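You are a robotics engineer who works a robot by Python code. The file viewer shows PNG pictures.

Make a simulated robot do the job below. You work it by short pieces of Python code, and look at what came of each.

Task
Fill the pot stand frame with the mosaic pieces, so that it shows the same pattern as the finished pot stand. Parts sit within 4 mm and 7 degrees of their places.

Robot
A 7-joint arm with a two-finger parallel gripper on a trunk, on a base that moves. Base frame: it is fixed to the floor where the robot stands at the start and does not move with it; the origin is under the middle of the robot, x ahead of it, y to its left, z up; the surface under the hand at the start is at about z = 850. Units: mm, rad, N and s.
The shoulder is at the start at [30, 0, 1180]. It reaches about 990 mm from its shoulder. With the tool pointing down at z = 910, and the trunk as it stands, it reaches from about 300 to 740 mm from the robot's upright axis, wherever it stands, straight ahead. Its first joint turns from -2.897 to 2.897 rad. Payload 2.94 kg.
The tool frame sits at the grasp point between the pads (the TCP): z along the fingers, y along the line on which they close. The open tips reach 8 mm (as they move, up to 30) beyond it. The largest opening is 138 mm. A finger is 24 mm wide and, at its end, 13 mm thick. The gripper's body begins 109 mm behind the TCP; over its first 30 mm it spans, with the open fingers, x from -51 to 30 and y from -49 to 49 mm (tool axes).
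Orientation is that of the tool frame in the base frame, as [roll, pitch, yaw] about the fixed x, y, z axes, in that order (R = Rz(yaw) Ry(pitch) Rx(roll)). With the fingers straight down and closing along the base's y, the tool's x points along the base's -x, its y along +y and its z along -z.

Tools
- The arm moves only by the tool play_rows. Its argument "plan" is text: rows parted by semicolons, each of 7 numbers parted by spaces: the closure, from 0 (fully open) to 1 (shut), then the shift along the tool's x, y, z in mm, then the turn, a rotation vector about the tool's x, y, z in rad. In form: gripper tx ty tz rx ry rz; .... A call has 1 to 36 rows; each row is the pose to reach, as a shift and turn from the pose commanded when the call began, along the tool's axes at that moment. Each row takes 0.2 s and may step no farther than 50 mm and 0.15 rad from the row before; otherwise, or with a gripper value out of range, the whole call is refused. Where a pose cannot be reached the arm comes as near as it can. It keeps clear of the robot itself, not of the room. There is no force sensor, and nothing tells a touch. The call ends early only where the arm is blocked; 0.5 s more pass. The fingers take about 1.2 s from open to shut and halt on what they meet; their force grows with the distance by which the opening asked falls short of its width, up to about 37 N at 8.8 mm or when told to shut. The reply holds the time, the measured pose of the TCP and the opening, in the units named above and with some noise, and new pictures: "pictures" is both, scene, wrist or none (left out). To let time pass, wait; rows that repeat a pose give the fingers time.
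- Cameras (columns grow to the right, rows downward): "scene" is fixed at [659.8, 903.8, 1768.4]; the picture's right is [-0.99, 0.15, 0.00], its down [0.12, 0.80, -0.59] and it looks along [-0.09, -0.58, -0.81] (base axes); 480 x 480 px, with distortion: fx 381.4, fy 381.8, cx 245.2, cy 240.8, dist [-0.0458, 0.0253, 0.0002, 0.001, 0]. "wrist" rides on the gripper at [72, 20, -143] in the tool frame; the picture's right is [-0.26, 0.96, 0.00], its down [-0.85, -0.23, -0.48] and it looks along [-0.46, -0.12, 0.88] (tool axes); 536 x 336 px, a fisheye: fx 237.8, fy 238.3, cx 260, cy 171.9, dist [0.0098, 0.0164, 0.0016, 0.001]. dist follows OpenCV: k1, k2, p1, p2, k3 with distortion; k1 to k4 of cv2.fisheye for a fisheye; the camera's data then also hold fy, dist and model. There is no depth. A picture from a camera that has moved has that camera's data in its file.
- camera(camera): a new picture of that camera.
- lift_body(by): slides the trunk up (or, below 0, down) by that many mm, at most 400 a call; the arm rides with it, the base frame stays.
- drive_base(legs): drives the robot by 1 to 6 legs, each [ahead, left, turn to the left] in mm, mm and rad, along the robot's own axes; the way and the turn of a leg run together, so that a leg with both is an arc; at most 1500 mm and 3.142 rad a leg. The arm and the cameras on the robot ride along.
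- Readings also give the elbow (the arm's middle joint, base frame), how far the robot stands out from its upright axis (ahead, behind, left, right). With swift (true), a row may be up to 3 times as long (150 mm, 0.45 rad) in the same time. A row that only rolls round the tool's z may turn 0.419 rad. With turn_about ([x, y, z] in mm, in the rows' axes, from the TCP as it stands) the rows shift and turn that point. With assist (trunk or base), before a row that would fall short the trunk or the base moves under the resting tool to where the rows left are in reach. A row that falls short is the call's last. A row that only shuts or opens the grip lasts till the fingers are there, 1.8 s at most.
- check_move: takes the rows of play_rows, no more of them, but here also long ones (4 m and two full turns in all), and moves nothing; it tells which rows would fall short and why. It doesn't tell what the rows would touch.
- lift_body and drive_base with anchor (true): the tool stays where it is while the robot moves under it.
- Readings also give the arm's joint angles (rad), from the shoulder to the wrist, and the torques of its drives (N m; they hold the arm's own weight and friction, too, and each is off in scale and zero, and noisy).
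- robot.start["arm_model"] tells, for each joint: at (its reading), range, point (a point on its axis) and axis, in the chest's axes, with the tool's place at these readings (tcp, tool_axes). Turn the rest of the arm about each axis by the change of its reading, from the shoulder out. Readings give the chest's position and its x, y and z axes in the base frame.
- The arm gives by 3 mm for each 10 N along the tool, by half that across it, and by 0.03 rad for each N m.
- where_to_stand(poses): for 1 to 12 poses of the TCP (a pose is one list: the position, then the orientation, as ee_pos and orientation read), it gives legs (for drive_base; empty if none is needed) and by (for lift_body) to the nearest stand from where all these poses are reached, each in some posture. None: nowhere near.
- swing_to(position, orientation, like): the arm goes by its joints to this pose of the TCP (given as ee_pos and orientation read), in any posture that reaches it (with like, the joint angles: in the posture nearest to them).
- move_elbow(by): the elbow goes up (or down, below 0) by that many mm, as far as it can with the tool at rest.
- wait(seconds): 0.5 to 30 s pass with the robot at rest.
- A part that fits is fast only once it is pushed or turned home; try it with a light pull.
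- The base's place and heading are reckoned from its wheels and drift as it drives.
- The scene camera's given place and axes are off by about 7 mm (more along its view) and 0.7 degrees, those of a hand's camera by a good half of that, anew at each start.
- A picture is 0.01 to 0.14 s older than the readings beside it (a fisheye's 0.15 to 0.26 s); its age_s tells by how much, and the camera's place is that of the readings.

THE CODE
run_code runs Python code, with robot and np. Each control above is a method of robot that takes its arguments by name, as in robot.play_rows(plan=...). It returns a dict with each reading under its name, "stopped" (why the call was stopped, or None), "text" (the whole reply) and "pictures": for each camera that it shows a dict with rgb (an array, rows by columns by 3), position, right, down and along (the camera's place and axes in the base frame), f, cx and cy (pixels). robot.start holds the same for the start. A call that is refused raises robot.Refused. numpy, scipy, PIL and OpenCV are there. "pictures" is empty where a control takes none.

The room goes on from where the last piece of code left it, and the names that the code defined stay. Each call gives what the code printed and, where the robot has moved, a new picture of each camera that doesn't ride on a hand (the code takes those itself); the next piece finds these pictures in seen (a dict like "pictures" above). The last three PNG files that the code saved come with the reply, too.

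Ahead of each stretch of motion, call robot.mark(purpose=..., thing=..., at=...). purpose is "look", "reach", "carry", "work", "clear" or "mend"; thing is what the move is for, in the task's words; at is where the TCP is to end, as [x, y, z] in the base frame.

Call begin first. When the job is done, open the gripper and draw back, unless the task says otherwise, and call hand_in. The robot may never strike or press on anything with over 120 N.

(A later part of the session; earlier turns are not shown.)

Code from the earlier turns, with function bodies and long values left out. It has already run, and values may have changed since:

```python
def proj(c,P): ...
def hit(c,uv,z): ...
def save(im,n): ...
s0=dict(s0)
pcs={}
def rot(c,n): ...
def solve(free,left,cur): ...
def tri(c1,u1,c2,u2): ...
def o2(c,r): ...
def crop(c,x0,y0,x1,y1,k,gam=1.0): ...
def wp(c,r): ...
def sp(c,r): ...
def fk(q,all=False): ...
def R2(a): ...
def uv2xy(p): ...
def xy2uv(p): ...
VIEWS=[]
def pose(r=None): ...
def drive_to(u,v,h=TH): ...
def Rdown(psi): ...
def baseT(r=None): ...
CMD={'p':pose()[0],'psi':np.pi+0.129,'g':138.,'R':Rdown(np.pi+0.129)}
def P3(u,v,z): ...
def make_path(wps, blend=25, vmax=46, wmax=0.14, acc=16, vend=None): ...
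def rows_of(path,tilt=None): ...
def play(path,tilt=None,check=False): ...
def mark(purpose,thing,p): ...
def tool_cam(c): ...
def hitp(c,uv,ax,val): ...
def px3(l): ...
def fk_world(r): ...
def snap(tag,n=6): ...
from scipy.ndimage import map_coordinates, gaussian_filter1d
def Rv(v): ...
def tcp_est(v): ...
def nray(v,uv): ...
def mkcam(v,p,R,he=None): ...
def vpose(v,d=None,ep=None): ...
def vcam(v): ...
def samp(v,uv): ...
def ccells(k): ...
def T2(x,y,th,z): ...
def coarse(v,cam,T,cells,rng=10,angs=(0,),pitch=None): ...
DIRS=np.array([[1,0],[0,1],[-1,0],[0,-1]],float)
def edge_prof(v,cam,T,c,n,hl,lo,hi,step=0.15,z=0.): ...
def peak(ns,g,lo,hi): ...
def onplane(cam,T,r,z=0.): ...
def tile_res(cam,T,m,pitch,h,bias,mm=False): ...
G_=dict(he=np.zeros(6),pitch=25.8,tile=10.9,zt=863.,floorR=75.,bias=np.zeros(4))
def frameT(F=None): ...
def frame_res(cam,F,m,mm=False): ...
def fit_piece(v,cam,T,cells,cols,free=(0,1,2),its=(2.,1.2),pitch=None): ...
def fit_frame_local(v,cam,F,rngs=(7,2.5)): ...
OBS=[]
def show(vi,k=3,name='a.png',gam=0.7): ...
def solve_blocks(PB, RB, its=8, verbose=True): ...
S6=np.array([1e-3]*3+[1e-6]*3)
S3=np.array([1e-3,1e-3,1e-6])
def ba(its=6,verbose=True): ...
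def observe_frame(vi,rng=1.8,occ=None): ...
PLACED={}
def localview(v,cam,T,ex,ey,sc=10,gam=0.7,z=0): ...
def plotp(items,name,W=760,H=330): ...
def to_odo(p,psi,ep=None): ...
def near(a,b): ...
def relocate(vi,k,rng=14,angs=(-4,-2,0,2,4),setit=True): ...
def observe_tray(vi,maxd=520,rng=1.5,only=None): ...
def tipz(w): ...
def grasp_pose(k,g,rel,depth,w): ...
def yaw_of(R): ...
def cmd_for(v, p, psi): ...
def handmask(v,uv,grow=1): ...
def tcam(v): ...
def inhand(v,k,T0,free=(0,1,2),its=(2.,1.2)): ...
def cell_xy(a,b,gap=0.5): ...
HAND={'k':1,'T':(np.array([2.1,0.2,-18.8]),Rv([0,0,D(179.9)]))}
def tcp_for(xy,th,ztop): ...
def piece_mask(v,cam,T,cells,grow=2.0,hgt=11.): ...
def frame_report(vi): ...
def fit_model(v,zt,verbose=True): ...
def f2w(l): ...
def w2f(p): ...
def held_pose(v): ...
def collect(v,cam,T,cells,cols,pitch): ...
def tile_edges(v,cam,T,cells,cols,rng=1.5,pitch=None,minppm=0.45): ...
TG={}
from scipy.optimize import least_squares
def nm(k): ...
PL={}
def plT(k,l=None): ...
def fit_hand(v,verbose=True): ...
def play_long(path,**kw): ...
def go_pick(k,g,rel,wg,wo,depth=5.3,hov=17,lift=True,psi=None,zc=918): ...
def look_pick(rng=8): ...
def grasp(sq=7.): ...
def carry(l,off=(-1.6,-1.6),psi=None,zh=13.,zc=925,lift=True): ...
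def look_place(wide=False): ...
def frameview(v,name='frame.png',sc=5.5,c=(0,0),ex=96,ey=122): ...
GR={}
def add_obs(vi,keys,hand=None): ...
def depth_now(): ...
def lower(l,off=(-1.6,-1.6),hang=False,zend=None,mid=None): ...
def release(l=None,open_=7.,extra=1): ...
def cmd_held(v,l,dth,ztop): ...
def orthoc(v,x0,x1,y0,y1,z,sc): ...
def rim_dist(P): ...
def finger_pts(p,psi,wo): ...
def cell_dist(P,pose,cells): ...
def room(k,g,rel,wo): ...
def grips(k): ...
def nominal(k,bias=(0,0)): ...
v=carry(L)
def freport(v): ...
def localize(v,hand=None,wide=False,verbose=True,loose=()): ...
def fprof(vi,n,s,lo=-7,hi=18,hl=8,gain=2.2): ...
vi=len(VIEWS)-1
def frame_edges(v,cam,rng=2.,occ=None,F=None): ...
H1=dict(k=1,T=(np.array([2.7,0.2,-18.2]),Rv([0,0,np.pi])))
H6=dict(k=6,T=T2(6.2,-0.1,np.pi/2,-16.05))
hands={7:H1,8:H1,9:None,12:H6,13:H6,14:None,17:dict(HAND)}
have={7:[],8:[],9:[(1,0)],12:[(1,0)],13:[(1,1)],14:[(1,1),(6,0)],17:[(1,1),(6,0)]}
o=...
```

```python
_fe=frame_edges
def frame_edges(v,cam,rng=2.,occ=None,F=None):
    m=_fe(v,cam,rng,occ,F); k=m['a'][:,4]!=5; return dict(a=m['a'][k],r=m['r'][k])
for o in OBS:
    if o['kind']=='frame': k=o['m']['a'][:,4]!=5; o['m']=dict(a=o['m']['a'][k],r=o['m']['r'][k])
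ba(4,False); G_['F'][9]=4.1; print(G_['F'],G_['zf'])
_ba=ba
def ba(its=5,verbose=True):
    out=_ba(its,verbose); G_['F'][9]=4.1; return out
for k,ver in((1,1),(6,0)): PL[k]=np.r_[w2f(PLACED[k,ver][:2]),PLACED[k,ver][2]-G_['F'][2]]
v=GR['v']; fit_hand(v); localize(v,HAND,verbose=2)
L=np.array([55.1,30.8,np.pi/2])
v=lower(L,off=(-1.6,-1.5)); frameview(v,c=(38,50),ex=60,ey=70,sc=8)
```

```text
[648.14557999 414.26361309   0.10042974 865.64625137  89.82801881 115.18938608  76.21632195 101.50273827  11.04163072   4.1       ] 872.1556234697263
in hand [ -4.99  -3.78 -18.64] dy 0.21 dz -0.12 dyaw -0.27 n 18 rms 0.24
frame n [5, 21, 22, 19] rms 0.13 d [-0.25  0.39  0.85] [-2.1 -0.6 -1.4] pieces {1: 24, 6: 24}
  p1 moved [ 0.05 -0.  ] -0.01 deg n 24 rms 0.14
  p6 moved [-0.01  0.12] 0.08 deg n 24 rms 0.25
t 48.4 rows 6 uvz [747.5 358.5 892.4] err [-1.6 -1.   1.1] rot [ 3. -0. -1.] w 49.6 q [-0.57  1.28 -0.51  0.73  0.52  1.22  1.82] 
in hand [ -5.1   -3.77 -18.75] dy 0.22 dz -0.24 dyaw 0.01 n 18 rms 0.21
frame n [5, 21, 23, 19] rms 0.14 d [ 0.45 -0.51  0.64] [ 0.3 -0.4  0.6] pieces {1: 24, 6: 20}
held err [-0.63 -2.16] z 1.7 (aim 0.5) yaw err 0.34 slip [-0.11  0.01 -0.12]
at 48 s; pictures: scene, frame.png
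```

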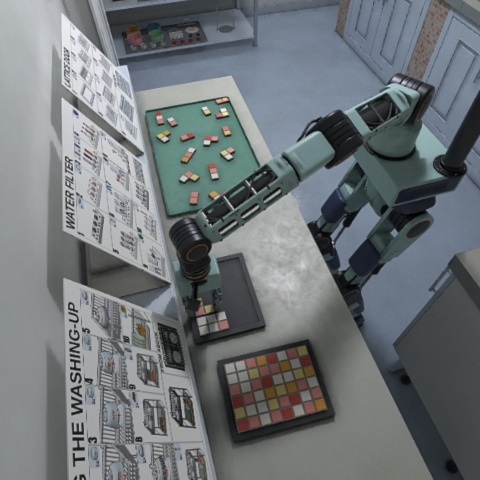

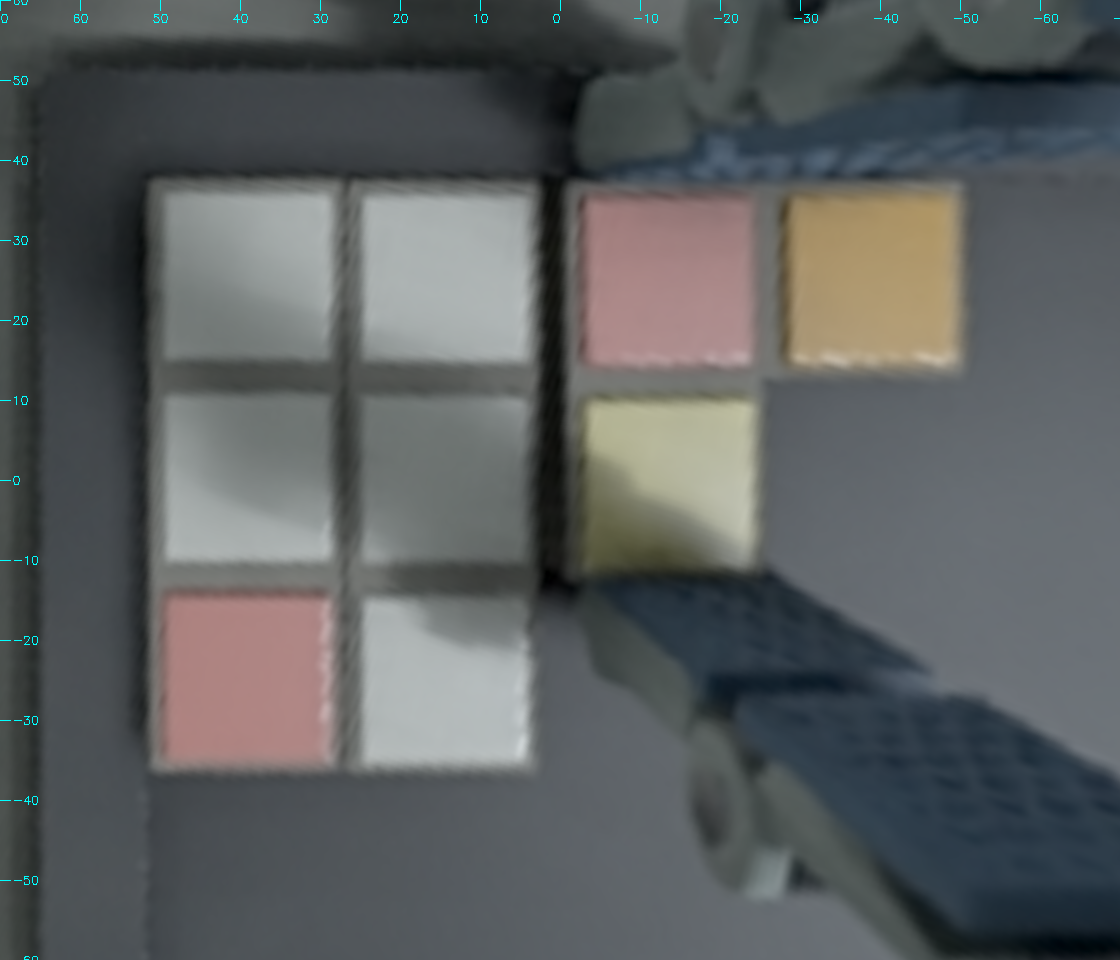

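```python
def release(l=None,open_=7.,extra=1):
    v=GR['v']; k=HAND['k']; rows=[]; g=CMD['g']; p,ps=CMD['p'],CMD['psi']
    if l is not None:
        p,ps=cmd_held(v,l[:2],l[2],GR['z']); print('nudge',(p-CMD['p']).round(2)); rows=[np.r_[p,ps,g]]*2; l0=np.array(l,float)
    else:
        o,Rp=held_pose(v); l0=np.r_[w2f(o),near(yaw_of(Rp)-G_['F'][2],TG[k]['th'])]
    mark('clear',nm(k),p)
    play(rows+[np.r_[p,ps,HAND['w']+open_]]*(1+extra))
    v=snap('rel%d'%k,8); PL[k]=l0.copy(); HAND.clear(); localize(v,loose=(k,)); GR['v']=v
    if k in v['pl']:
        l,f=v['pl'][k]; PL[k]=l; print('placed',k,l[:2].round(2),'vs aim',(l-l0)[:2].round(2),'%.2f deg'%np.degrees(l[2]-l0[2]),'n',f['n'],'rms %.2f'%f['rms'])
    else: print('NOT SEEN',k)
    print('lag',(vpose(v)[0]-CMD['p']).round(2))
    frameview(v); return v
def gaps():
    out={}
    occ={tuple(int(x) for x in ab):(k,i) for k in PL for i,ab in enumerate(TG[k]['ab'])}
    def cen(k,i):
        cs=ccells(k)[i] if k not in FLIPPED else -ccells(k)[i]
        return PL[k][:2]+R2(PL[k][2])@cs*25.17
    F=G_['F']
    for (a,b),(k,i) in occ.items():
        c=cen(k,i)
        for ax,nb in((0,(a+1,b)),(1,(a,b+1))):
            if nb in occ and occ[nb][0]!=k: out.setdefault((k,occ[nb][0],'ab'[ax]),[]).append(round(float(cen(*occ[nb])[ax]-c[ax]-24.48),1))
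        if a==5: out.setdefault((k,'far'),[]).append(round(float(F[6]-c[0]-12.24),1))
        if a==0: out.setdefault((k,'near'),[]).append(round(float(F[6]+c[0]-12.24),1))
        if b==7: out.setdefault((k,'left'),[]).append(round(float(F[7]-c[1]-12.24),1))
        if b==0: out.setdefault((k,'right'),[]).append(round(float(F[7]+c[1]-12.24),1))
    print('gaps',out); print('bias',{k:np.r_[(PL[k]-nominal(k))[:2],np.degrees(near(PL[k][2]-TG[k]['th'],0))].round(1).tolist() for k in PL})
FLIPPED={6}
print('lag',(vpose(GR['v'])[0]-CMD['p']).round(2))
v=release(L); gaps()
```

```text
lag [-0.72 -1.1   1.32]
nudge [ 0.44  2.23 -1.22]
t 49.4 rows 4 uvz [750.3 359.4 892.4] err [ 0.7 -1.9  2.3] rot [-1. -5. -3.] w 57.4 q [-0.57  1.28 -0.51  0.72  0.52  1.22  1.83] 
frame n [13, 21, 20, 19] rms 0.16 d [0.64 0.12 0.75] [-1.3 -1.1 -0.9] pieces {1: 24, 6: 24, 13: 22}
  p13 moved [-0.46 -1.11] -0.36 deg n 22 rms 0.33
placed 13 [54.64 29.69] vs aim [-0.46 -1.11] -0.36 deg n 22 rms 0.33
lag [ 1.19 -1.15  1.8 ]
gaps {(1, 'left'): [0.4, 0.4, 0.4], (1, 'far'): [0.6], (6, 1, 'b'): [0.0, 0.0, 0.1], (6, 'far'): [0.8], (13, 'far'): [1.0, 0.9], (13, 6, 'b'): [1.8, 1.7]}
bias {1: [0.5, 0.8, -0.0], 6: [0.3, 1.4, 0.0], 13: [0.2, 0.3, -0.4]}
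at 49 s; pictures: scene, frame.png
```

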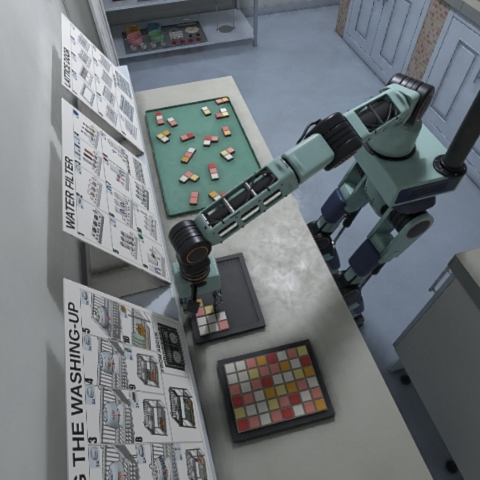

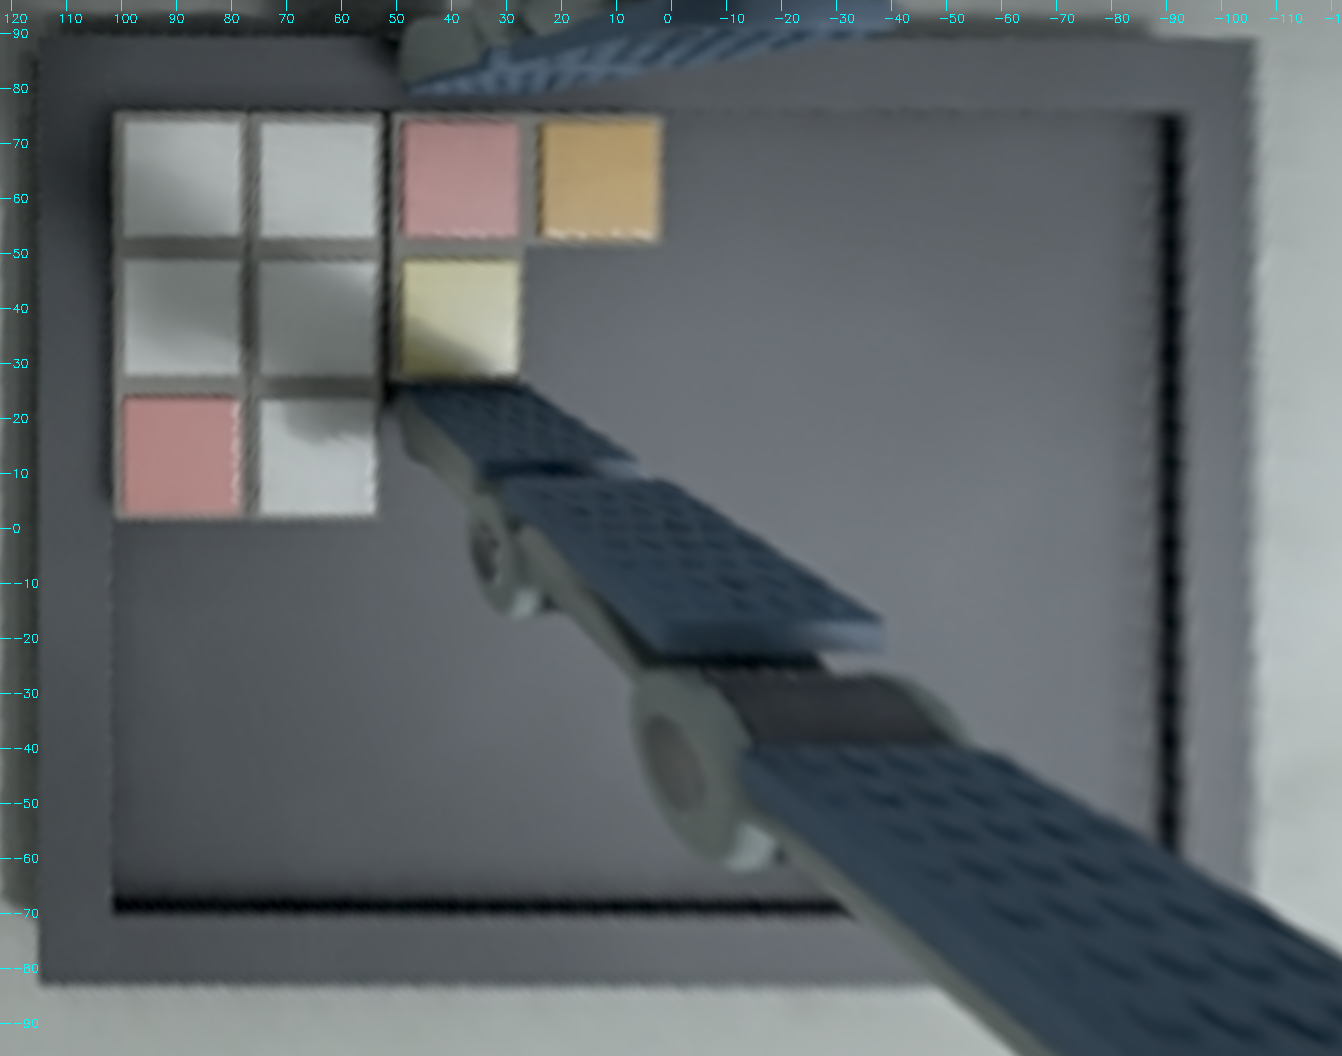

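```python
EPRED=np.array([-0.5,-0.8,0.6])
def cmd_abs(l,z,e=None):
    # command from the frame's known pose and the usual lag of the arm
    p,ps=tcp_for(f2w(l[:2]),G_['F'][2]+l[2],z); pc,psc=to_odo(p,near(ps,CMD['psi']))
    return pc-(EPRED if e is None else e),psc
def status(l,T0=None):
    v=snap('set%d'%HAND['k'],8); T0=HAND['T']; fit_hand(v,False); localize(v,HAND); o,Rp=held_pose(v); GR['v']=v; v['hand']=dict(HAND)
    e=np.r_[w2f(o)-l[:2],o[2]-GR['z'],np.degrees(near(yaw_of(Rp)-G_['F'][2]-l[2],0))]
    print('held err',e.round(2),'z %.1f'%(o[2]-G_['zf']),'slip',(HAND['T'][0]-T0[0]).round(2),'lag',(to_odo(vpose(v)[0],0)[0]-CMD['p']).round(2),'w',v['w']); return e
def lower(l,off=(-1.6,-1.6),hang=False,zend=None):
    v=GR['v']; l=np.array(l,float); z=G_['zf']+((depth_now()+1.0 if hang else 0.6) if zend is None else zend); GR['z']=z; g=CMD['g']
    p1,ps=cmd_abs(l+[off[0],off[1],0],z+0.3,np.array([0,0,0.6])); p2,_=cmd_abs(l,z); _,psv=cmd_held(v,l[:2],l[2],z); ps=(ps+psv)/2
    assert np.linalg.norm(p1-CMD['p'])<20 and abs(ps-CMD['psi'])<0.06
    mark('carry',nm(HAND['k']),p2); d=p1-CMD['p']
    rows=[np.r_[p1[:2],CMD['p'][2]+d[2]*f,ps,g] for f in(0.15,0.5,0.85,1)]
    n=max(2,int(np.ceil(np.linalg.norm(p2-p1)/1.8)))
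    rows+=[np.r_[p1+(p2-p1)*(i+1)/n,ps,g] for i in range(n)]
    play(rows); return status(l)
def nudge(l,gain=1.0,z=None):
    v=GR['v']; l=np.array(l,float)
    if z is not None: GR['z']=G_['zf']+z
    p,ps=cmd_held(v,l[:2],l[2],GR['z']); d=(p-CMD['p'])*gain
    if abs(d[2])<0.5: d[2]=0
    if abs(ps-CMD['psi'])<0.006: ps=CMD['psi']
    print('nudge',d.round(2),'%.2f'%np.degrees(ps-CMD['psi'])); mark('carry',nm(HAND['k']),CMD['p']+d)
    play([np.r_[CMD['p']+d,ps,CMD['g']]]*2); return status(l)
mark('clear',nm(13),CMD['p']+[0,0,25])
f=go_pick(3,(-19.3,-8.38),np.pi,24.6,33,depth=5.0)
```

```text
t 56.0 rows 31 uvz [626.  -29.7 901.3] err [-0.6 -0.1 -2.5] rot [ 1.  0. -1.] w 33.8 q [ 0.4   0.77  0.24  1.68 -0.25  0.72 -2.05] 
piece 3 score 15 n 14 rms 0.16 shift [0.3 0.1 0.1]
at 56 s; pictures: scene, pick.png
```

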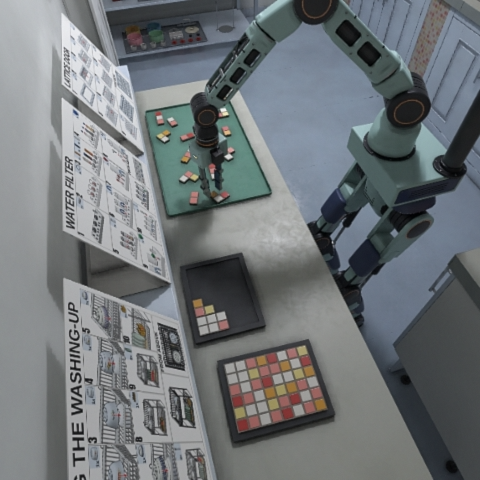

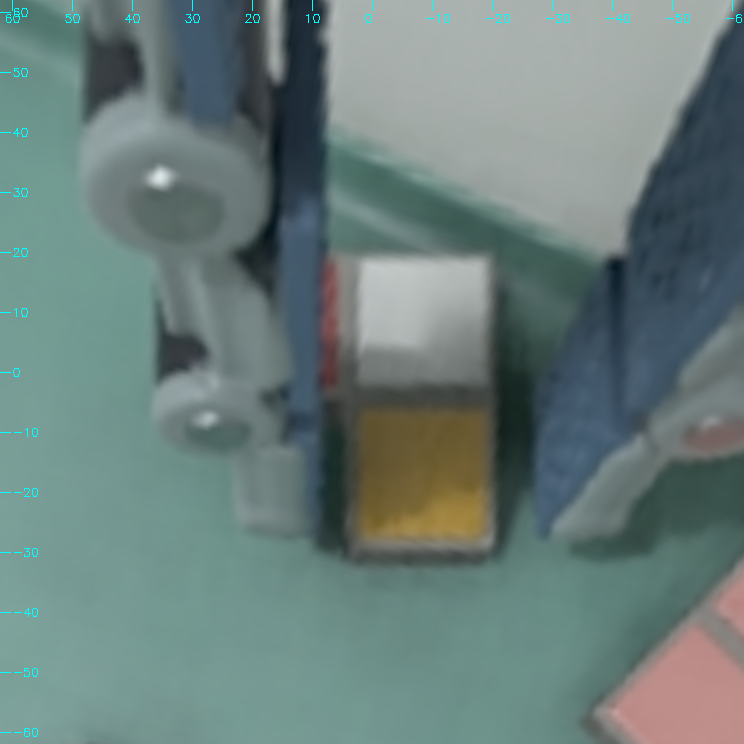

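```python
def refine_hover():
    vi=len(VIEWS)-1; observe_tray(vi,260,1.6); X,SD=ba(3,False); v=VIEWS[vi]; print('hover lag',(to_odo(vpose(v)[0],0)[0]-CMD['p']).round(2),'zt %.2f zf %.2f'%(G_['zt'],G_['zf']),[o['k'] for o in OBS if o['vi']==vi])
refine_hover(); GR['dz']=-0.3
grasp()
L=nominal(3,(0.5,-1.6)); print(L)
v=carry(L,off=(-1.6,-1.0)); frameview(v)
```

```text
hover lag [-0.16 -0.12 -1.26] zt 867.86 zf 872.13 [2, 3, 4, 5]
corr [  0.2   0.2 -16.1] 0.0 deg
t 58.1 rows 6 uvz [626.2 -30.  886.6] err [-0.5 -0.5 -1.1] rot [ 0. -1. -1.] w 24.6 q [ 0.4   0.8   0.23  1.68 -0.26  0.7  -2.04] 
in hand [-21.23  -8.1  -19.22] dy 0.08 dz 0.10 dyaw 0.07 n 7 rms 0.19
depth 4.7 w 24.6
[ 54.99166667 -30.94166667   0.        ]
t 62.6 rows 20 uvz [727.3 284.2 904.4] err [-0.2 -1.   0.1] rot [ 2. -5.  1.] w 24.6 q [-0.42  1.04 -0.22  1.11  0.23  1.    0.22] 
in hand [-21.22  -7.76 -19.18] dy 0.42 dz 0.13 dyaw 0.00 n 7 rms 0.11
frame n [0, 17, 5, 23] rms 0.09 d [-0.97 -0.13  0.04] [-0.5 -0.4  0. ] pieces {1: 24, 6: 24, 13: 21}
  p13 moved [0.37 0.07] 0.33 deg n 21 rms 0.19
held at [ 52.22 -33.33] z 12.6 yaw -0.02 w 24.6
at 63 s; pictures: scene, grip.png, frame.png
```

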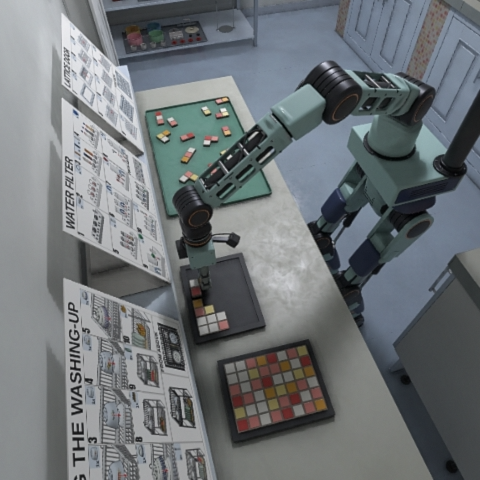

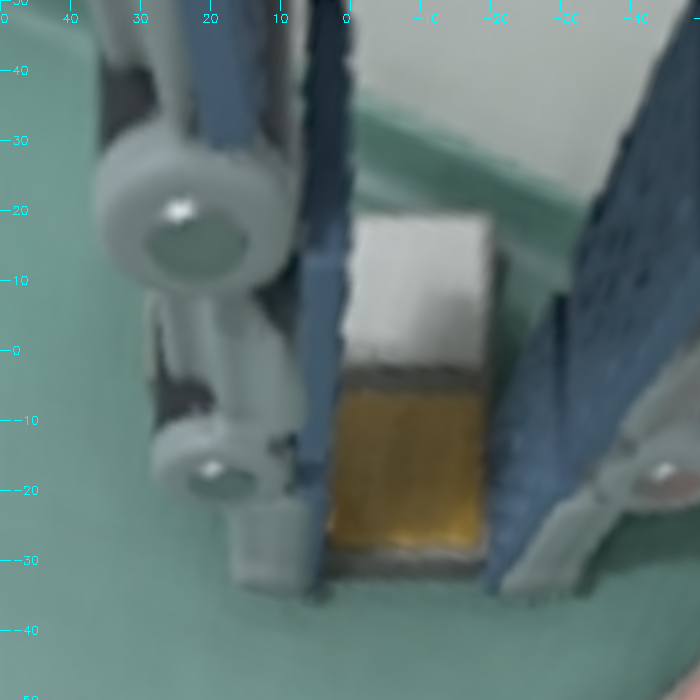

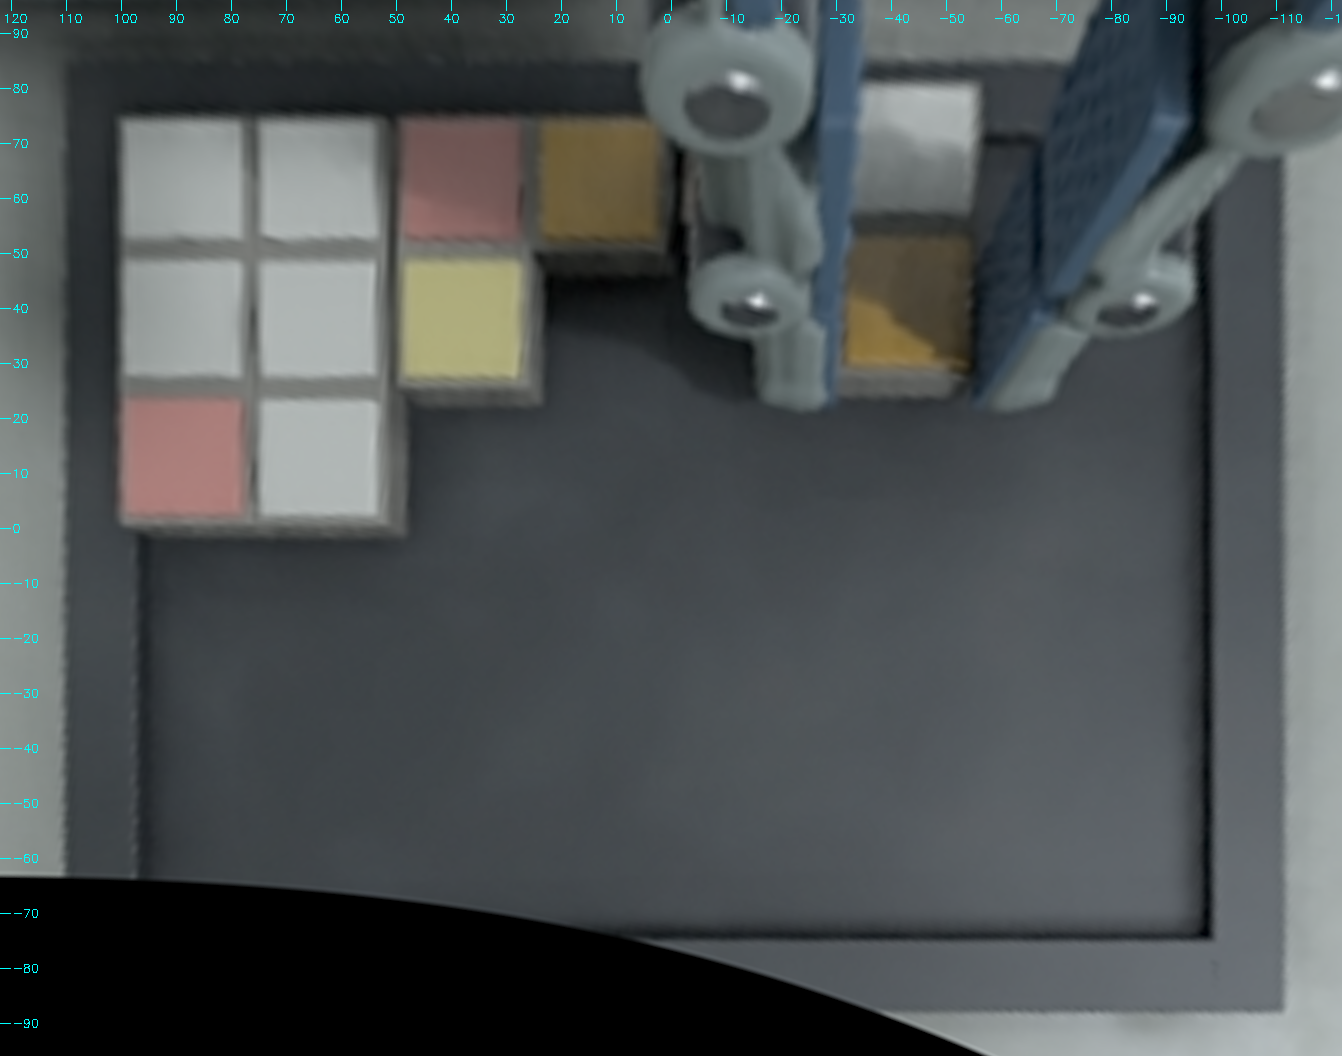

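```python
e=lower(L,off=(-1.6,-0.8)); frameview(GR['v'],c=(38,0),ex=60,ey=70,sc=8)
```

```text
t 64.1 rows 6 uvz [728.8 287.7 890.9] err [-1.1  0.5 -0.4] rot [ 2. -3.  1.] w 24.6 q [-0.42  1.07 -0.22  1.09  0.23  1.    0.22] 
frame n [2, 16, 7, 22] rms 0.07 d [-0.28 -1.2   0.2 ] [-0.4 -0.4 -0.6] pieces {1: 24, 6: 24, 13: 20}
held err [-0.42 -0.75 -0.6  -0.01] z 0.0 slip [ 0.09 -0.03  0.07] lag [-0.85 -1.62 -0.17] w 24.6
at 64 s; pictures: scene, frame.png
```

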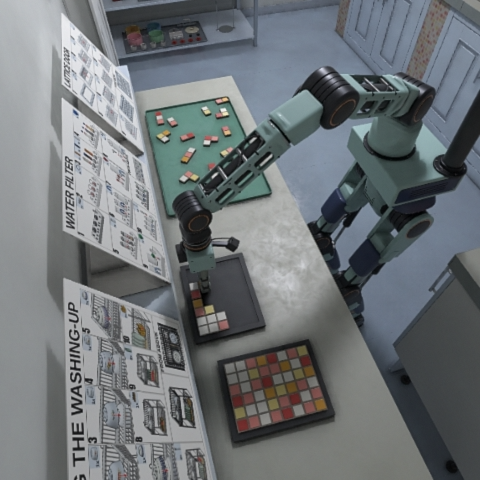

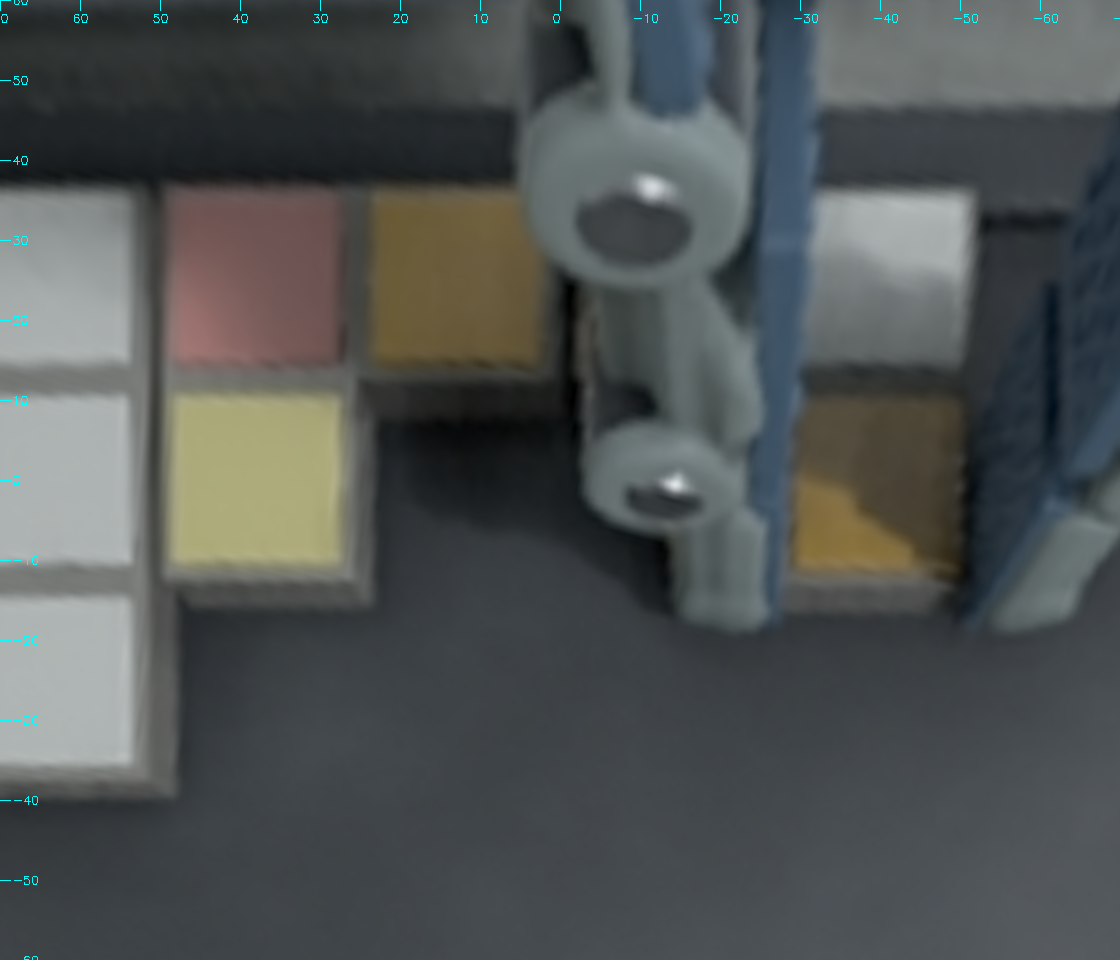

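```python
TG[6]['ab']=TG[6]['ab'][::-1].copy(); FLIPPED=set()
TG[2]['ab']=TG[2]['ab'][::-1].copy(); TG[2]['th']=near(TG[2]['th']+np.pi,0)
v=release(); gaps()
f=go_pick(2,(0,0),-np.pi/2,49.6,57,depth=5.0)
```

```text
t 65.1 rows 2 uvz [728.7 287.7 890.9] err [-1.2  0.5 -0.4] rot [ 2. -5.  1.] w 31.5 q [-0.42  1.07 -0.22  1.09  0.23  1.    0.22] 
frame n [3, 16, 7, 22] rms 0.09 d [ 0.36 -0.66  0.13] [-0.3 -0.1 -0.6] pieces {1: 24, 6: 24, 13: 19, 3: 12}
  p3 moved [0.61 0.67] -0.50 deg n 12 rms 0.15
placed 3 [ 55.18 -31.02] vs aim [0.61 0.67] -0.50 deg n 12 rms 0.15
lag [-0.21 -1.09 -0.26]
gaps {(1, 'left'): [0.6, 0.7, 0.7], (1, 'far'): [0.7], (6, 1, 'b'): [0.1, -0.0, -0.1], (6, 'far'): [0.8], (13, 'far'): [0.5, 0.6], (13, 6, 'b'): [1.5, 1.5], (3, 'far'): [0.5, 0.3], (3, 13, 'b'): [2.9]}
bias {1: [0.4, 0.6, -0.0], 6: [0.3, 1.3, 0.2], 13: [0.5, 0.5, 0.3], 3: [0.7, -1.7, -0.5]}
t 68.1 rows 12 uvz [687.6 -31.9 902.9] err [-0.6  0.1 -0.6] rot [ 5. -6. -1.] w 57.4 q [ 0.03  0.9  -0.29  1.42  0.3   0.86 -0.06] 
piece 2 score 42 n 16 rms 0.12 shift [ 0.5  1.  -0.1]
at 68 s; pictures: scene, frame.png, pick.png
```

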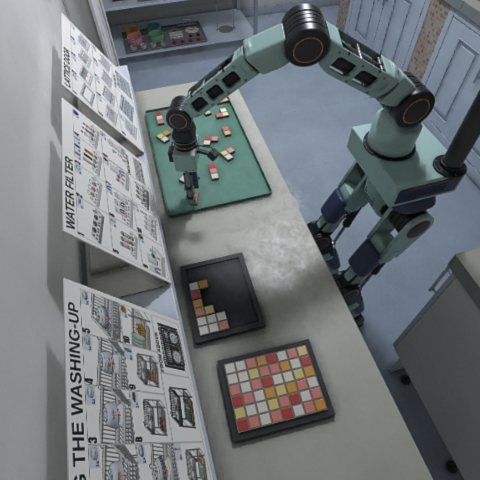

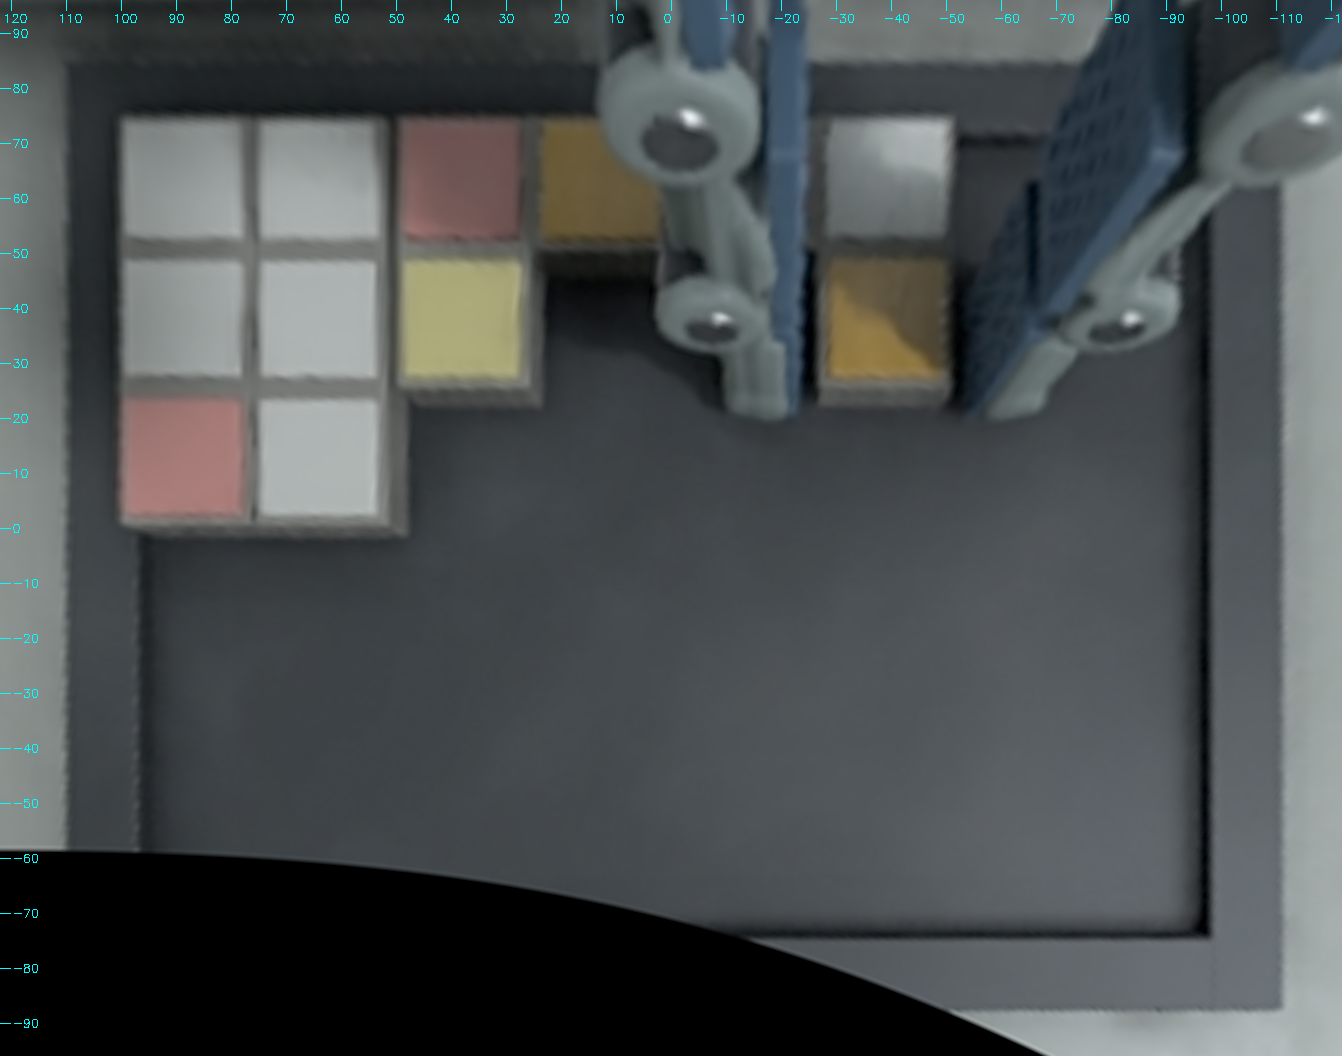

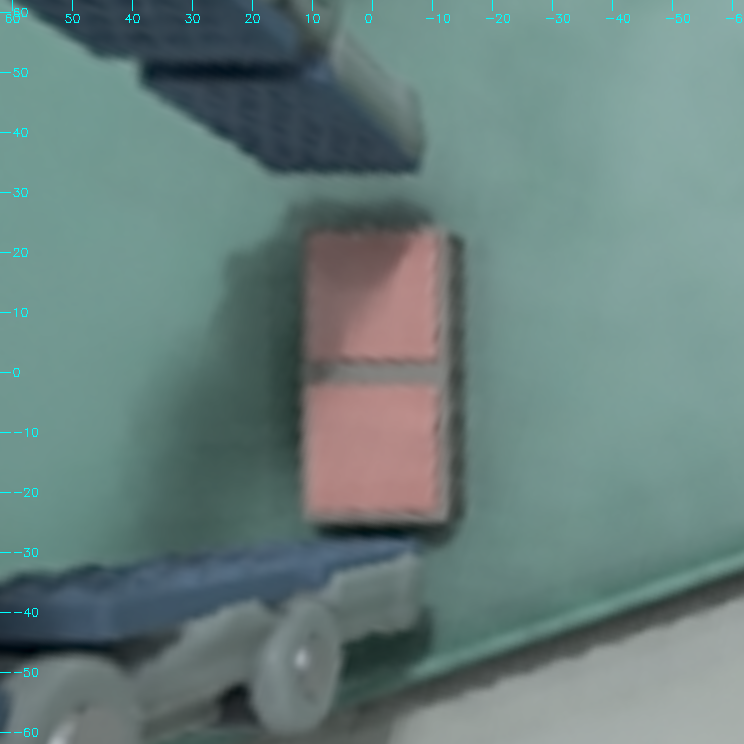

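```python
refine_hover(); GR['dz']=0
grasp()
L=np.array([38.7,1.0,TG[2]['th']]); print(L)
v=carry(L,off=(-1.4,-1.0),zh=13.5); frameview(v); gaps()
```

```text
hover lag [-0.66 -0.65 -0.76] zt 867.94 zf 872.22 [2, 5]
corr [  0.7   0.8 -16.2] 0.2 deg
t 69.6 rows 6 uvz [688.6 -31.2 886.6] err [-0.4  0.2 -0.6] rot [ 2. -4.  2.] w 49.6 q [ 0.03  0.93 -0.28  1.41  0.3   0.84 -0.07] 
in hand [  0.42   0.3  -18.92] dy 0.10 dz 0.07 dyaw -0.18 n 12 rms 0.12
depth 4.6 w 49.6
[38.7         1.         -1.57079633]
t 72.7 rows 13 uvz [733.9 324.2 904.4] err [-0.4 -1.2 -0.2] rot [ 4.  1. -2.] w 49.6 q [-0.46  1.11 -0.22  0.96  0.23  1.09  0.28] 
in hand [  0.63   0.34 -18.72] dy 0.14 dz 0.28 dyaw -0.07 n 12 rms 0.18
frame n [6, 16, 7, 25] rms 0.10 d [-0.15 -0.86  0.59] [-1.   0.2 -0.8] pieces {1: 24, 6: 17, 3: 5}
held at [36.47 -1.48] z 14.1 yaw 0.01 w 49.6
gaps {(1, 'left'): [0.6, 0.6, 0.6], (1, 'far'): [0.7], (6, 1, 'b'): [0.2, 0.1, 0.0], (6, 'far'): [0.8], (13, 'far'): [0.5, 0.6], (13, 6, 'b'): [1.4, 1.4], (3, 'far'): [0.4, 0.2], (3, 13, 'b'): [3.0]}
bias {1: [0.4, 0.6, 0.0], 6: [0.3, 1.2, 0.2], 13: [0.5, 0.5, 0.3], 3: [0.7, -1.7, -0.6]}
at 73 s; pictures: scene, grip.png, frame.png
```

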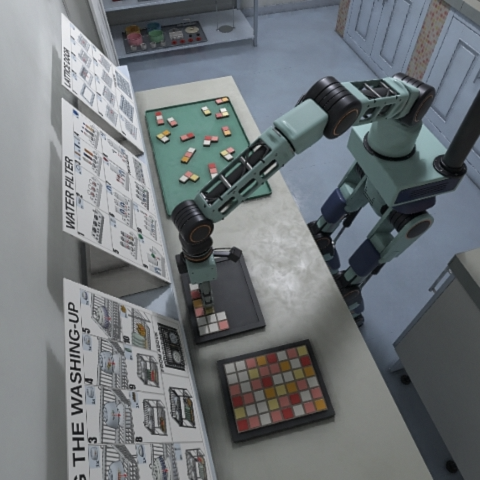

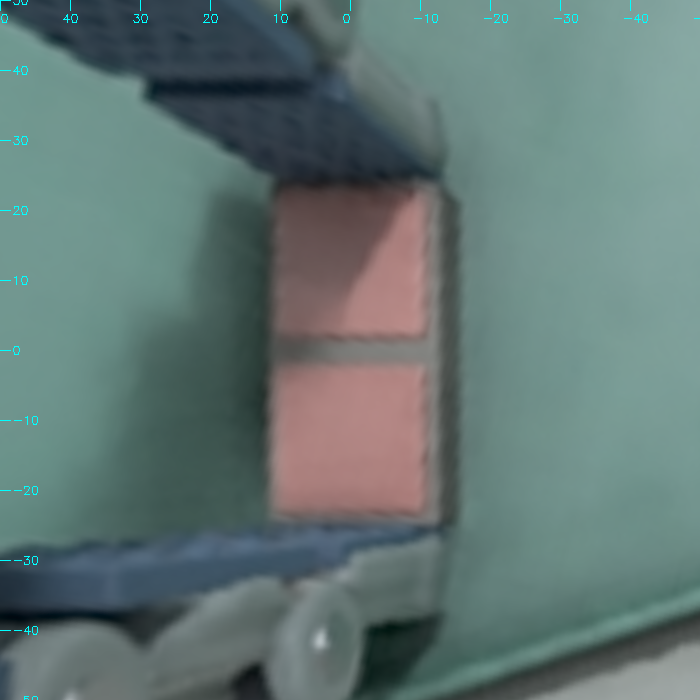

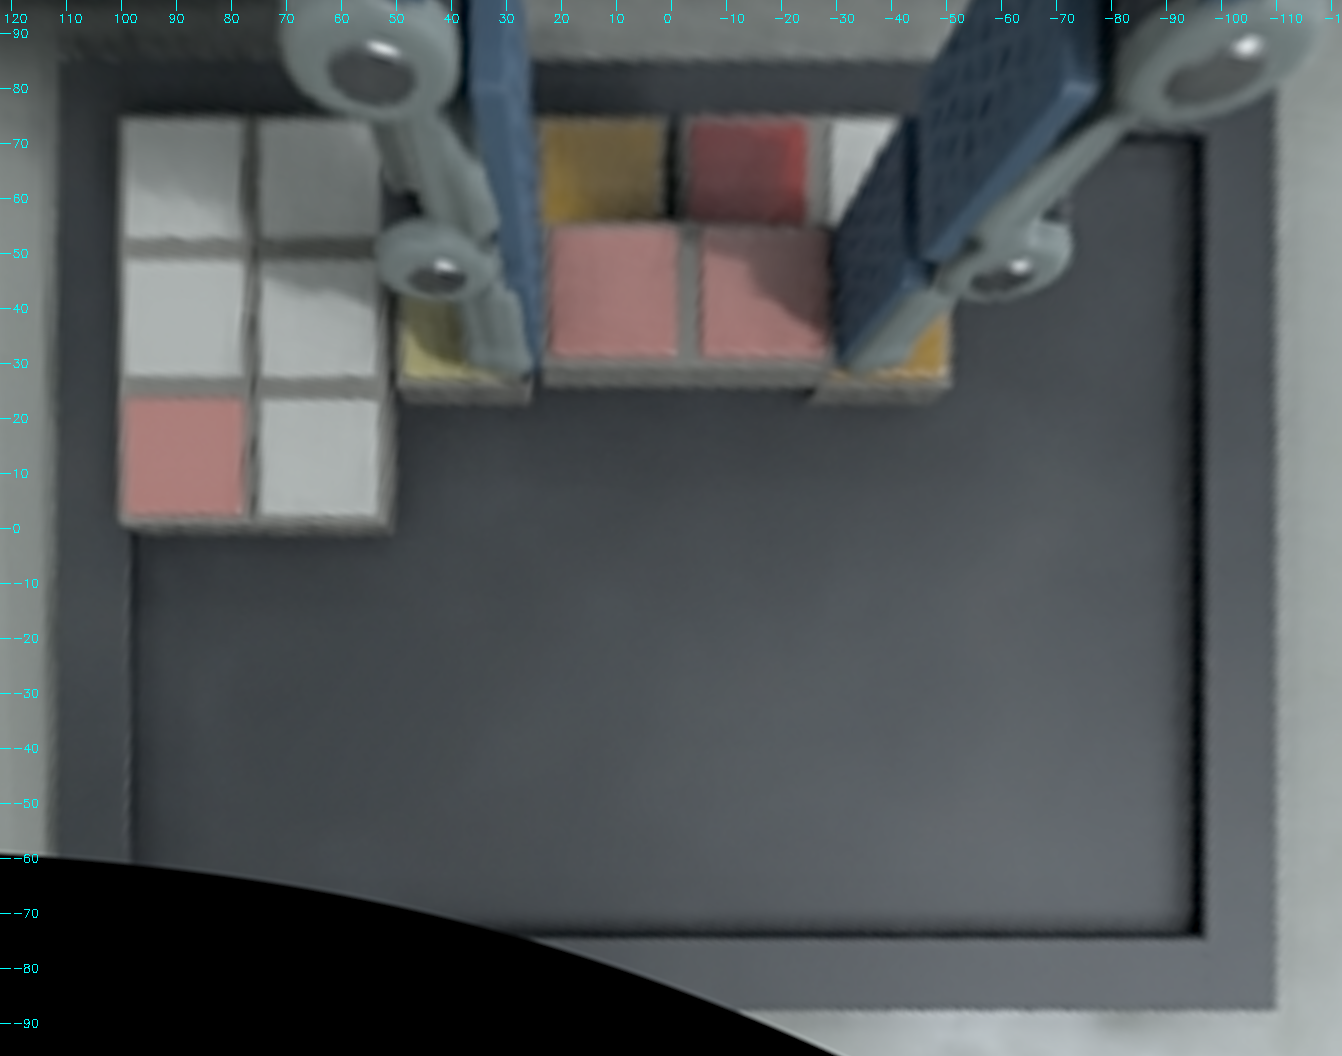

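```python
EPRED=np.array([-0.6,-1.25,0.1])
e=lower(L,off=(-1.2,-0.4),hang=True); frameview(GR['v'],c=(38,0),ex=60,ey=70,sc=8)
```

```text
t 74.2 rows 6 uvz [736.4 325.3 898.3] err [-0.2 -2.2  1.7] rot [-1.  3.  2.] w 49.6 q [-0.46  1.13 -0.22  0.94  0.22  1.09  0.29] 
frame n [5, 16, 11, 26] rms 0.12 d [-1.19 -1.47  1.46] [-0.5 -0.1 -1.7] pieces {1: 24, 6: 16, 3: 6}
held err [-1.38 -1.14  1.85 -0.1 ] z 7.7 slip [-0.    0.03 -0.1 ] lag [-1.83 -2.49  2.04] w 49.6
at 74 s; pictures: scene, frame.png
```

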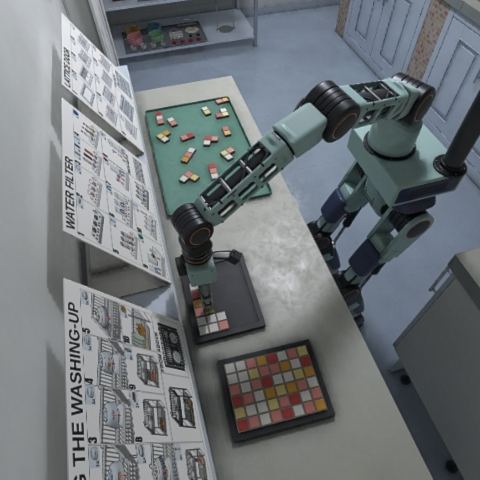

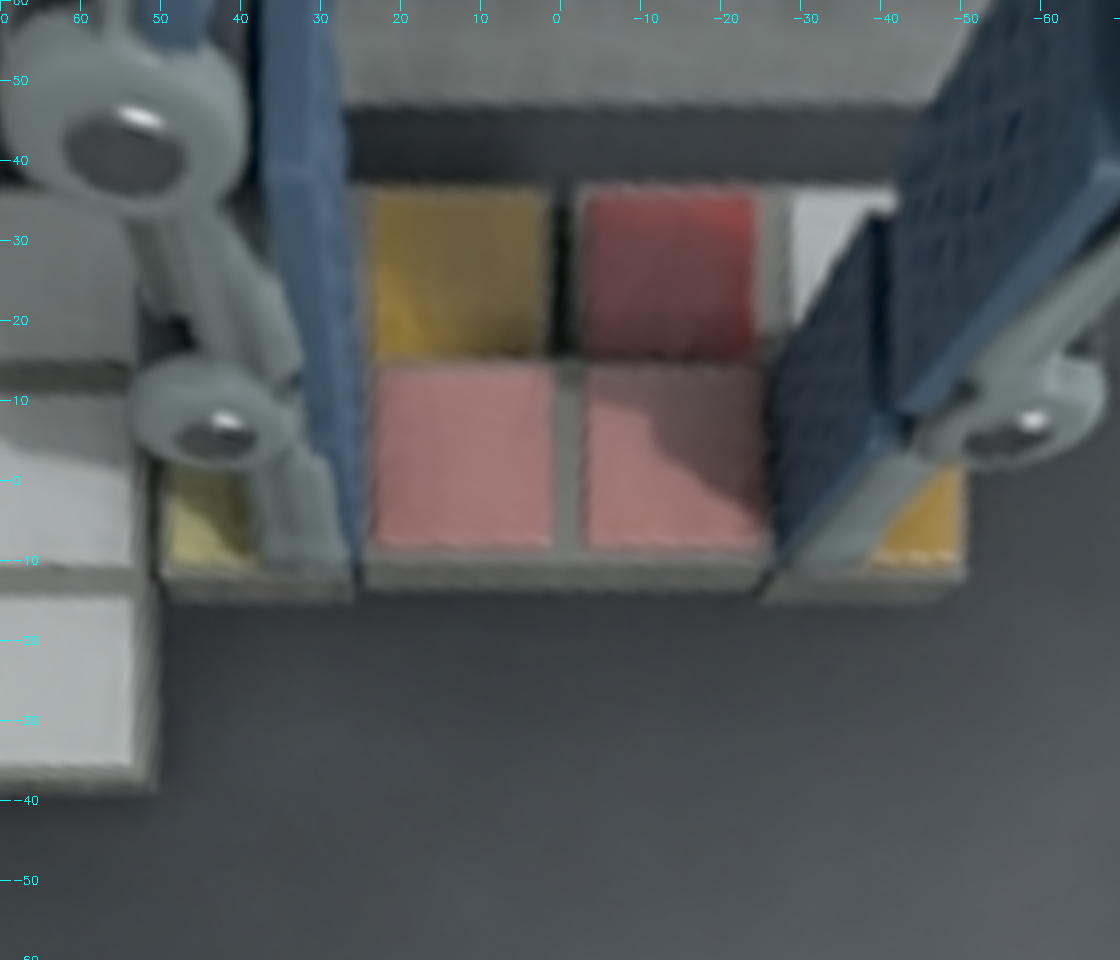

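```python
for v in VIEWS[5:]:
    if 'rd' in v: print(v['tag'].ljust(8),np.round(v['rd']['joint torques'],2),'z %.1f'%vpose(v)[0][2],'lag',(vpose(v)[0]-v['cmd']['p']).round(1),'fk',(fk_world(v['rd'])[0]-v['cmd']['p']).round(1),'w',v['w'])
save(crop(GR['v'],190,110,330,210,10,0.7),'a.png')
sc=[robot.camera(camera='scene')['pictures']['scene']['rgb'].astype(np.float32) for i in range(6)]; sc=dict(s0,rgb=np.mean(sc,0).astype(np.uint8)); save(crop(sc,160,240,260,340,10,0.7),'b.png')
```

```text
low1b    [  0.49 -21.95  -3.81  -6.35   0.17   0.27  -0.17] z 901.4 lag [-0.2 -0.1 -1.1] fk [-1.1 -2.1 -0.5] w 29.3
grip1    [  0.5  -22.27  -3.81  -6.19   0.15   0.23  -0.09] z 885.8 lag [-1.1 -0.5 -1. ] fk [-1.7 -1.1 -0. ] w 24.9
over1    [  0.32 -25.36  -1.51  -7.81   0.14   0.23  -0.12] z 902.1 lag [-1.1 -1.4 -0.7] fk [-1.9 -2.2 -0.6] w 24.9
set1     [  0.62 -24.34  -0.76  -8.42   0.3   -0.34  -0.04] z 892.7 lag [-1.8 -1.5 -0.1] fk [-1.5 -1.7  0.8] w 24.9
rel1     [  0.04 -22.85  -0.8   -7.45   0.21  -0.03  -0.12] z 892.5 lag [-1.  -1.6  0.5] fk [-1.2 -2.5  1.1] w 31.9
hover6   [ -0.04 -15.31  -2.49  -4.18   0.04   0.2   -0.03] z 901.0 lag [-1.4 -0.9  0.1] fk [-1.7 -0.8  1.1] w 82.6
grip6    [  0.27 -15.34  -2.36  -4.83   0.1    0.33  -0.09] z 884.0 lag [-0.5 -0.5 -0.3] fk [-1.2 -1.8 -0. ] w 74.6
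over6    [  0.91 -24.87   0.84  -7.69   0.15   0.15  -0.05] z 900.9 lag [-0.8 -0.9 -1.2] fk [-1.9 -0.4 -0.3] w 74.6
set6     [ -1.14 -24.4    1.03  -8.17   0.36   0.03  -0.11] z 895.4 lag [-0.3 -1.3 -1.1] fk [-1.2 -1.6 -0.8] w 74.6
rel6     [  0.81 -25.02   0.88  -7.74   0.1    0.22  -0.09] z 895.3 lag [ 0.1  0.2 -0.9] fk [-0.4  0.1 -0.2] w 81.9
hover13  [  0.14 -25.55  -0.82  -7.91   0.1    0.21  -0.1 ] z 902.7 lag [-1.5  0.  -0.5] fk [-1.4  0.3 -0.4] w 58.2
grip13   [  0.59 -24.79  -0.97  -7.79   0.12   0.33  -0.1 ] z 886.4 lag [-0.3  0.4 -0.1] fk [-0.8  0.3 -0.4] w 49.6
over13   [  0.62 -24.24  -3.13  -7.52   0.15   0.33  -0.07] z 904.0 lag [-0.2  1.   0.1] fk [ 0.2  0.  -0.4] w 49.6
set13    [  0.59 -22.75  -2.91  -7.04   0.27  -0.67  -0.19] z 892.6 lag [-0.7 -1.1  1.3] fk [ 0.6 -1.6  0.1] w 49.6
rel13    [ -0.59 -21.97  -2.    -5.89   0.43   0.05  -0.14] z 891.9 lag [ 1.2 -1.1  1.8] fk [ 1.7 -1.7 -0.4] w 57.4
hover3   [ -0.02 -18.48   1.18  -6.04   0.06   0.24  -0.05] z 902.6 lag [-0.1 -0.  -1.2] fk [-0.6 -0.  -1.8] w 33.8
grip3    [  0.46 -18.69   1.58  -5.31   0.14   0.36  -0.06] z 887.2 lag [-0.3 -0.3 -0.6] fk [-0.8 -1.5 -1.3] w 24.6
over3    [  0.91 -23.45  -1.82  -7.26   0.15   0.19  -0.15] z 903.7 lag [-1.1 -1.2 -0.6] fk [-0.7 -1.2 -1.3] w 24.6
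set3     [  0.65 -22.62  -1.89  -7.04   0.18   0.17  -0.14] z 891.1 lag [-0.8 -1.6 -0.2] fk [ 0.5 -1.2 -0.4] w 24.6
rel3     [  0.67 -23.05  -1.46  -7.04   0.14   0.32  -0.07] z 891.1 lag [-0.2 -1.1 -0.3] fk [ 0.4 -1.2 -0.4] w 31.5
hover2   [  0.04 -20.91  -2.66  -6.51   0.06   0.27  -0.04] z 902.7 lag [-0.7 -0.6 -0.8] fk [-0.1  0.6 -1. ] w 57.4
grip2    [  0.39 -21.14  -2.33  -6.6    0.1    0.28  -0.09] z 886.9 lag [ 0.1 -0.3 -0.3] fk [ 0.2  0.2 -0.2] w 49.6
over2    [  0.55 -23.65  -1.28  -7.42   0.18   0.2   -0.1 ] z 905.0 lag [-0.4 -1.5  0.4] fk [-0.  -0.8  0. ] w 49.6
set2     [  0.53 -21.19  -0.92  -6.98   0.29  -0.6   -0.14] z 898.7 lag [-1.8 -2.5  2. ] fk [ 0.7 -1.   2.5] w 49.6
at 74 s; pictures: a.png, b.png
```

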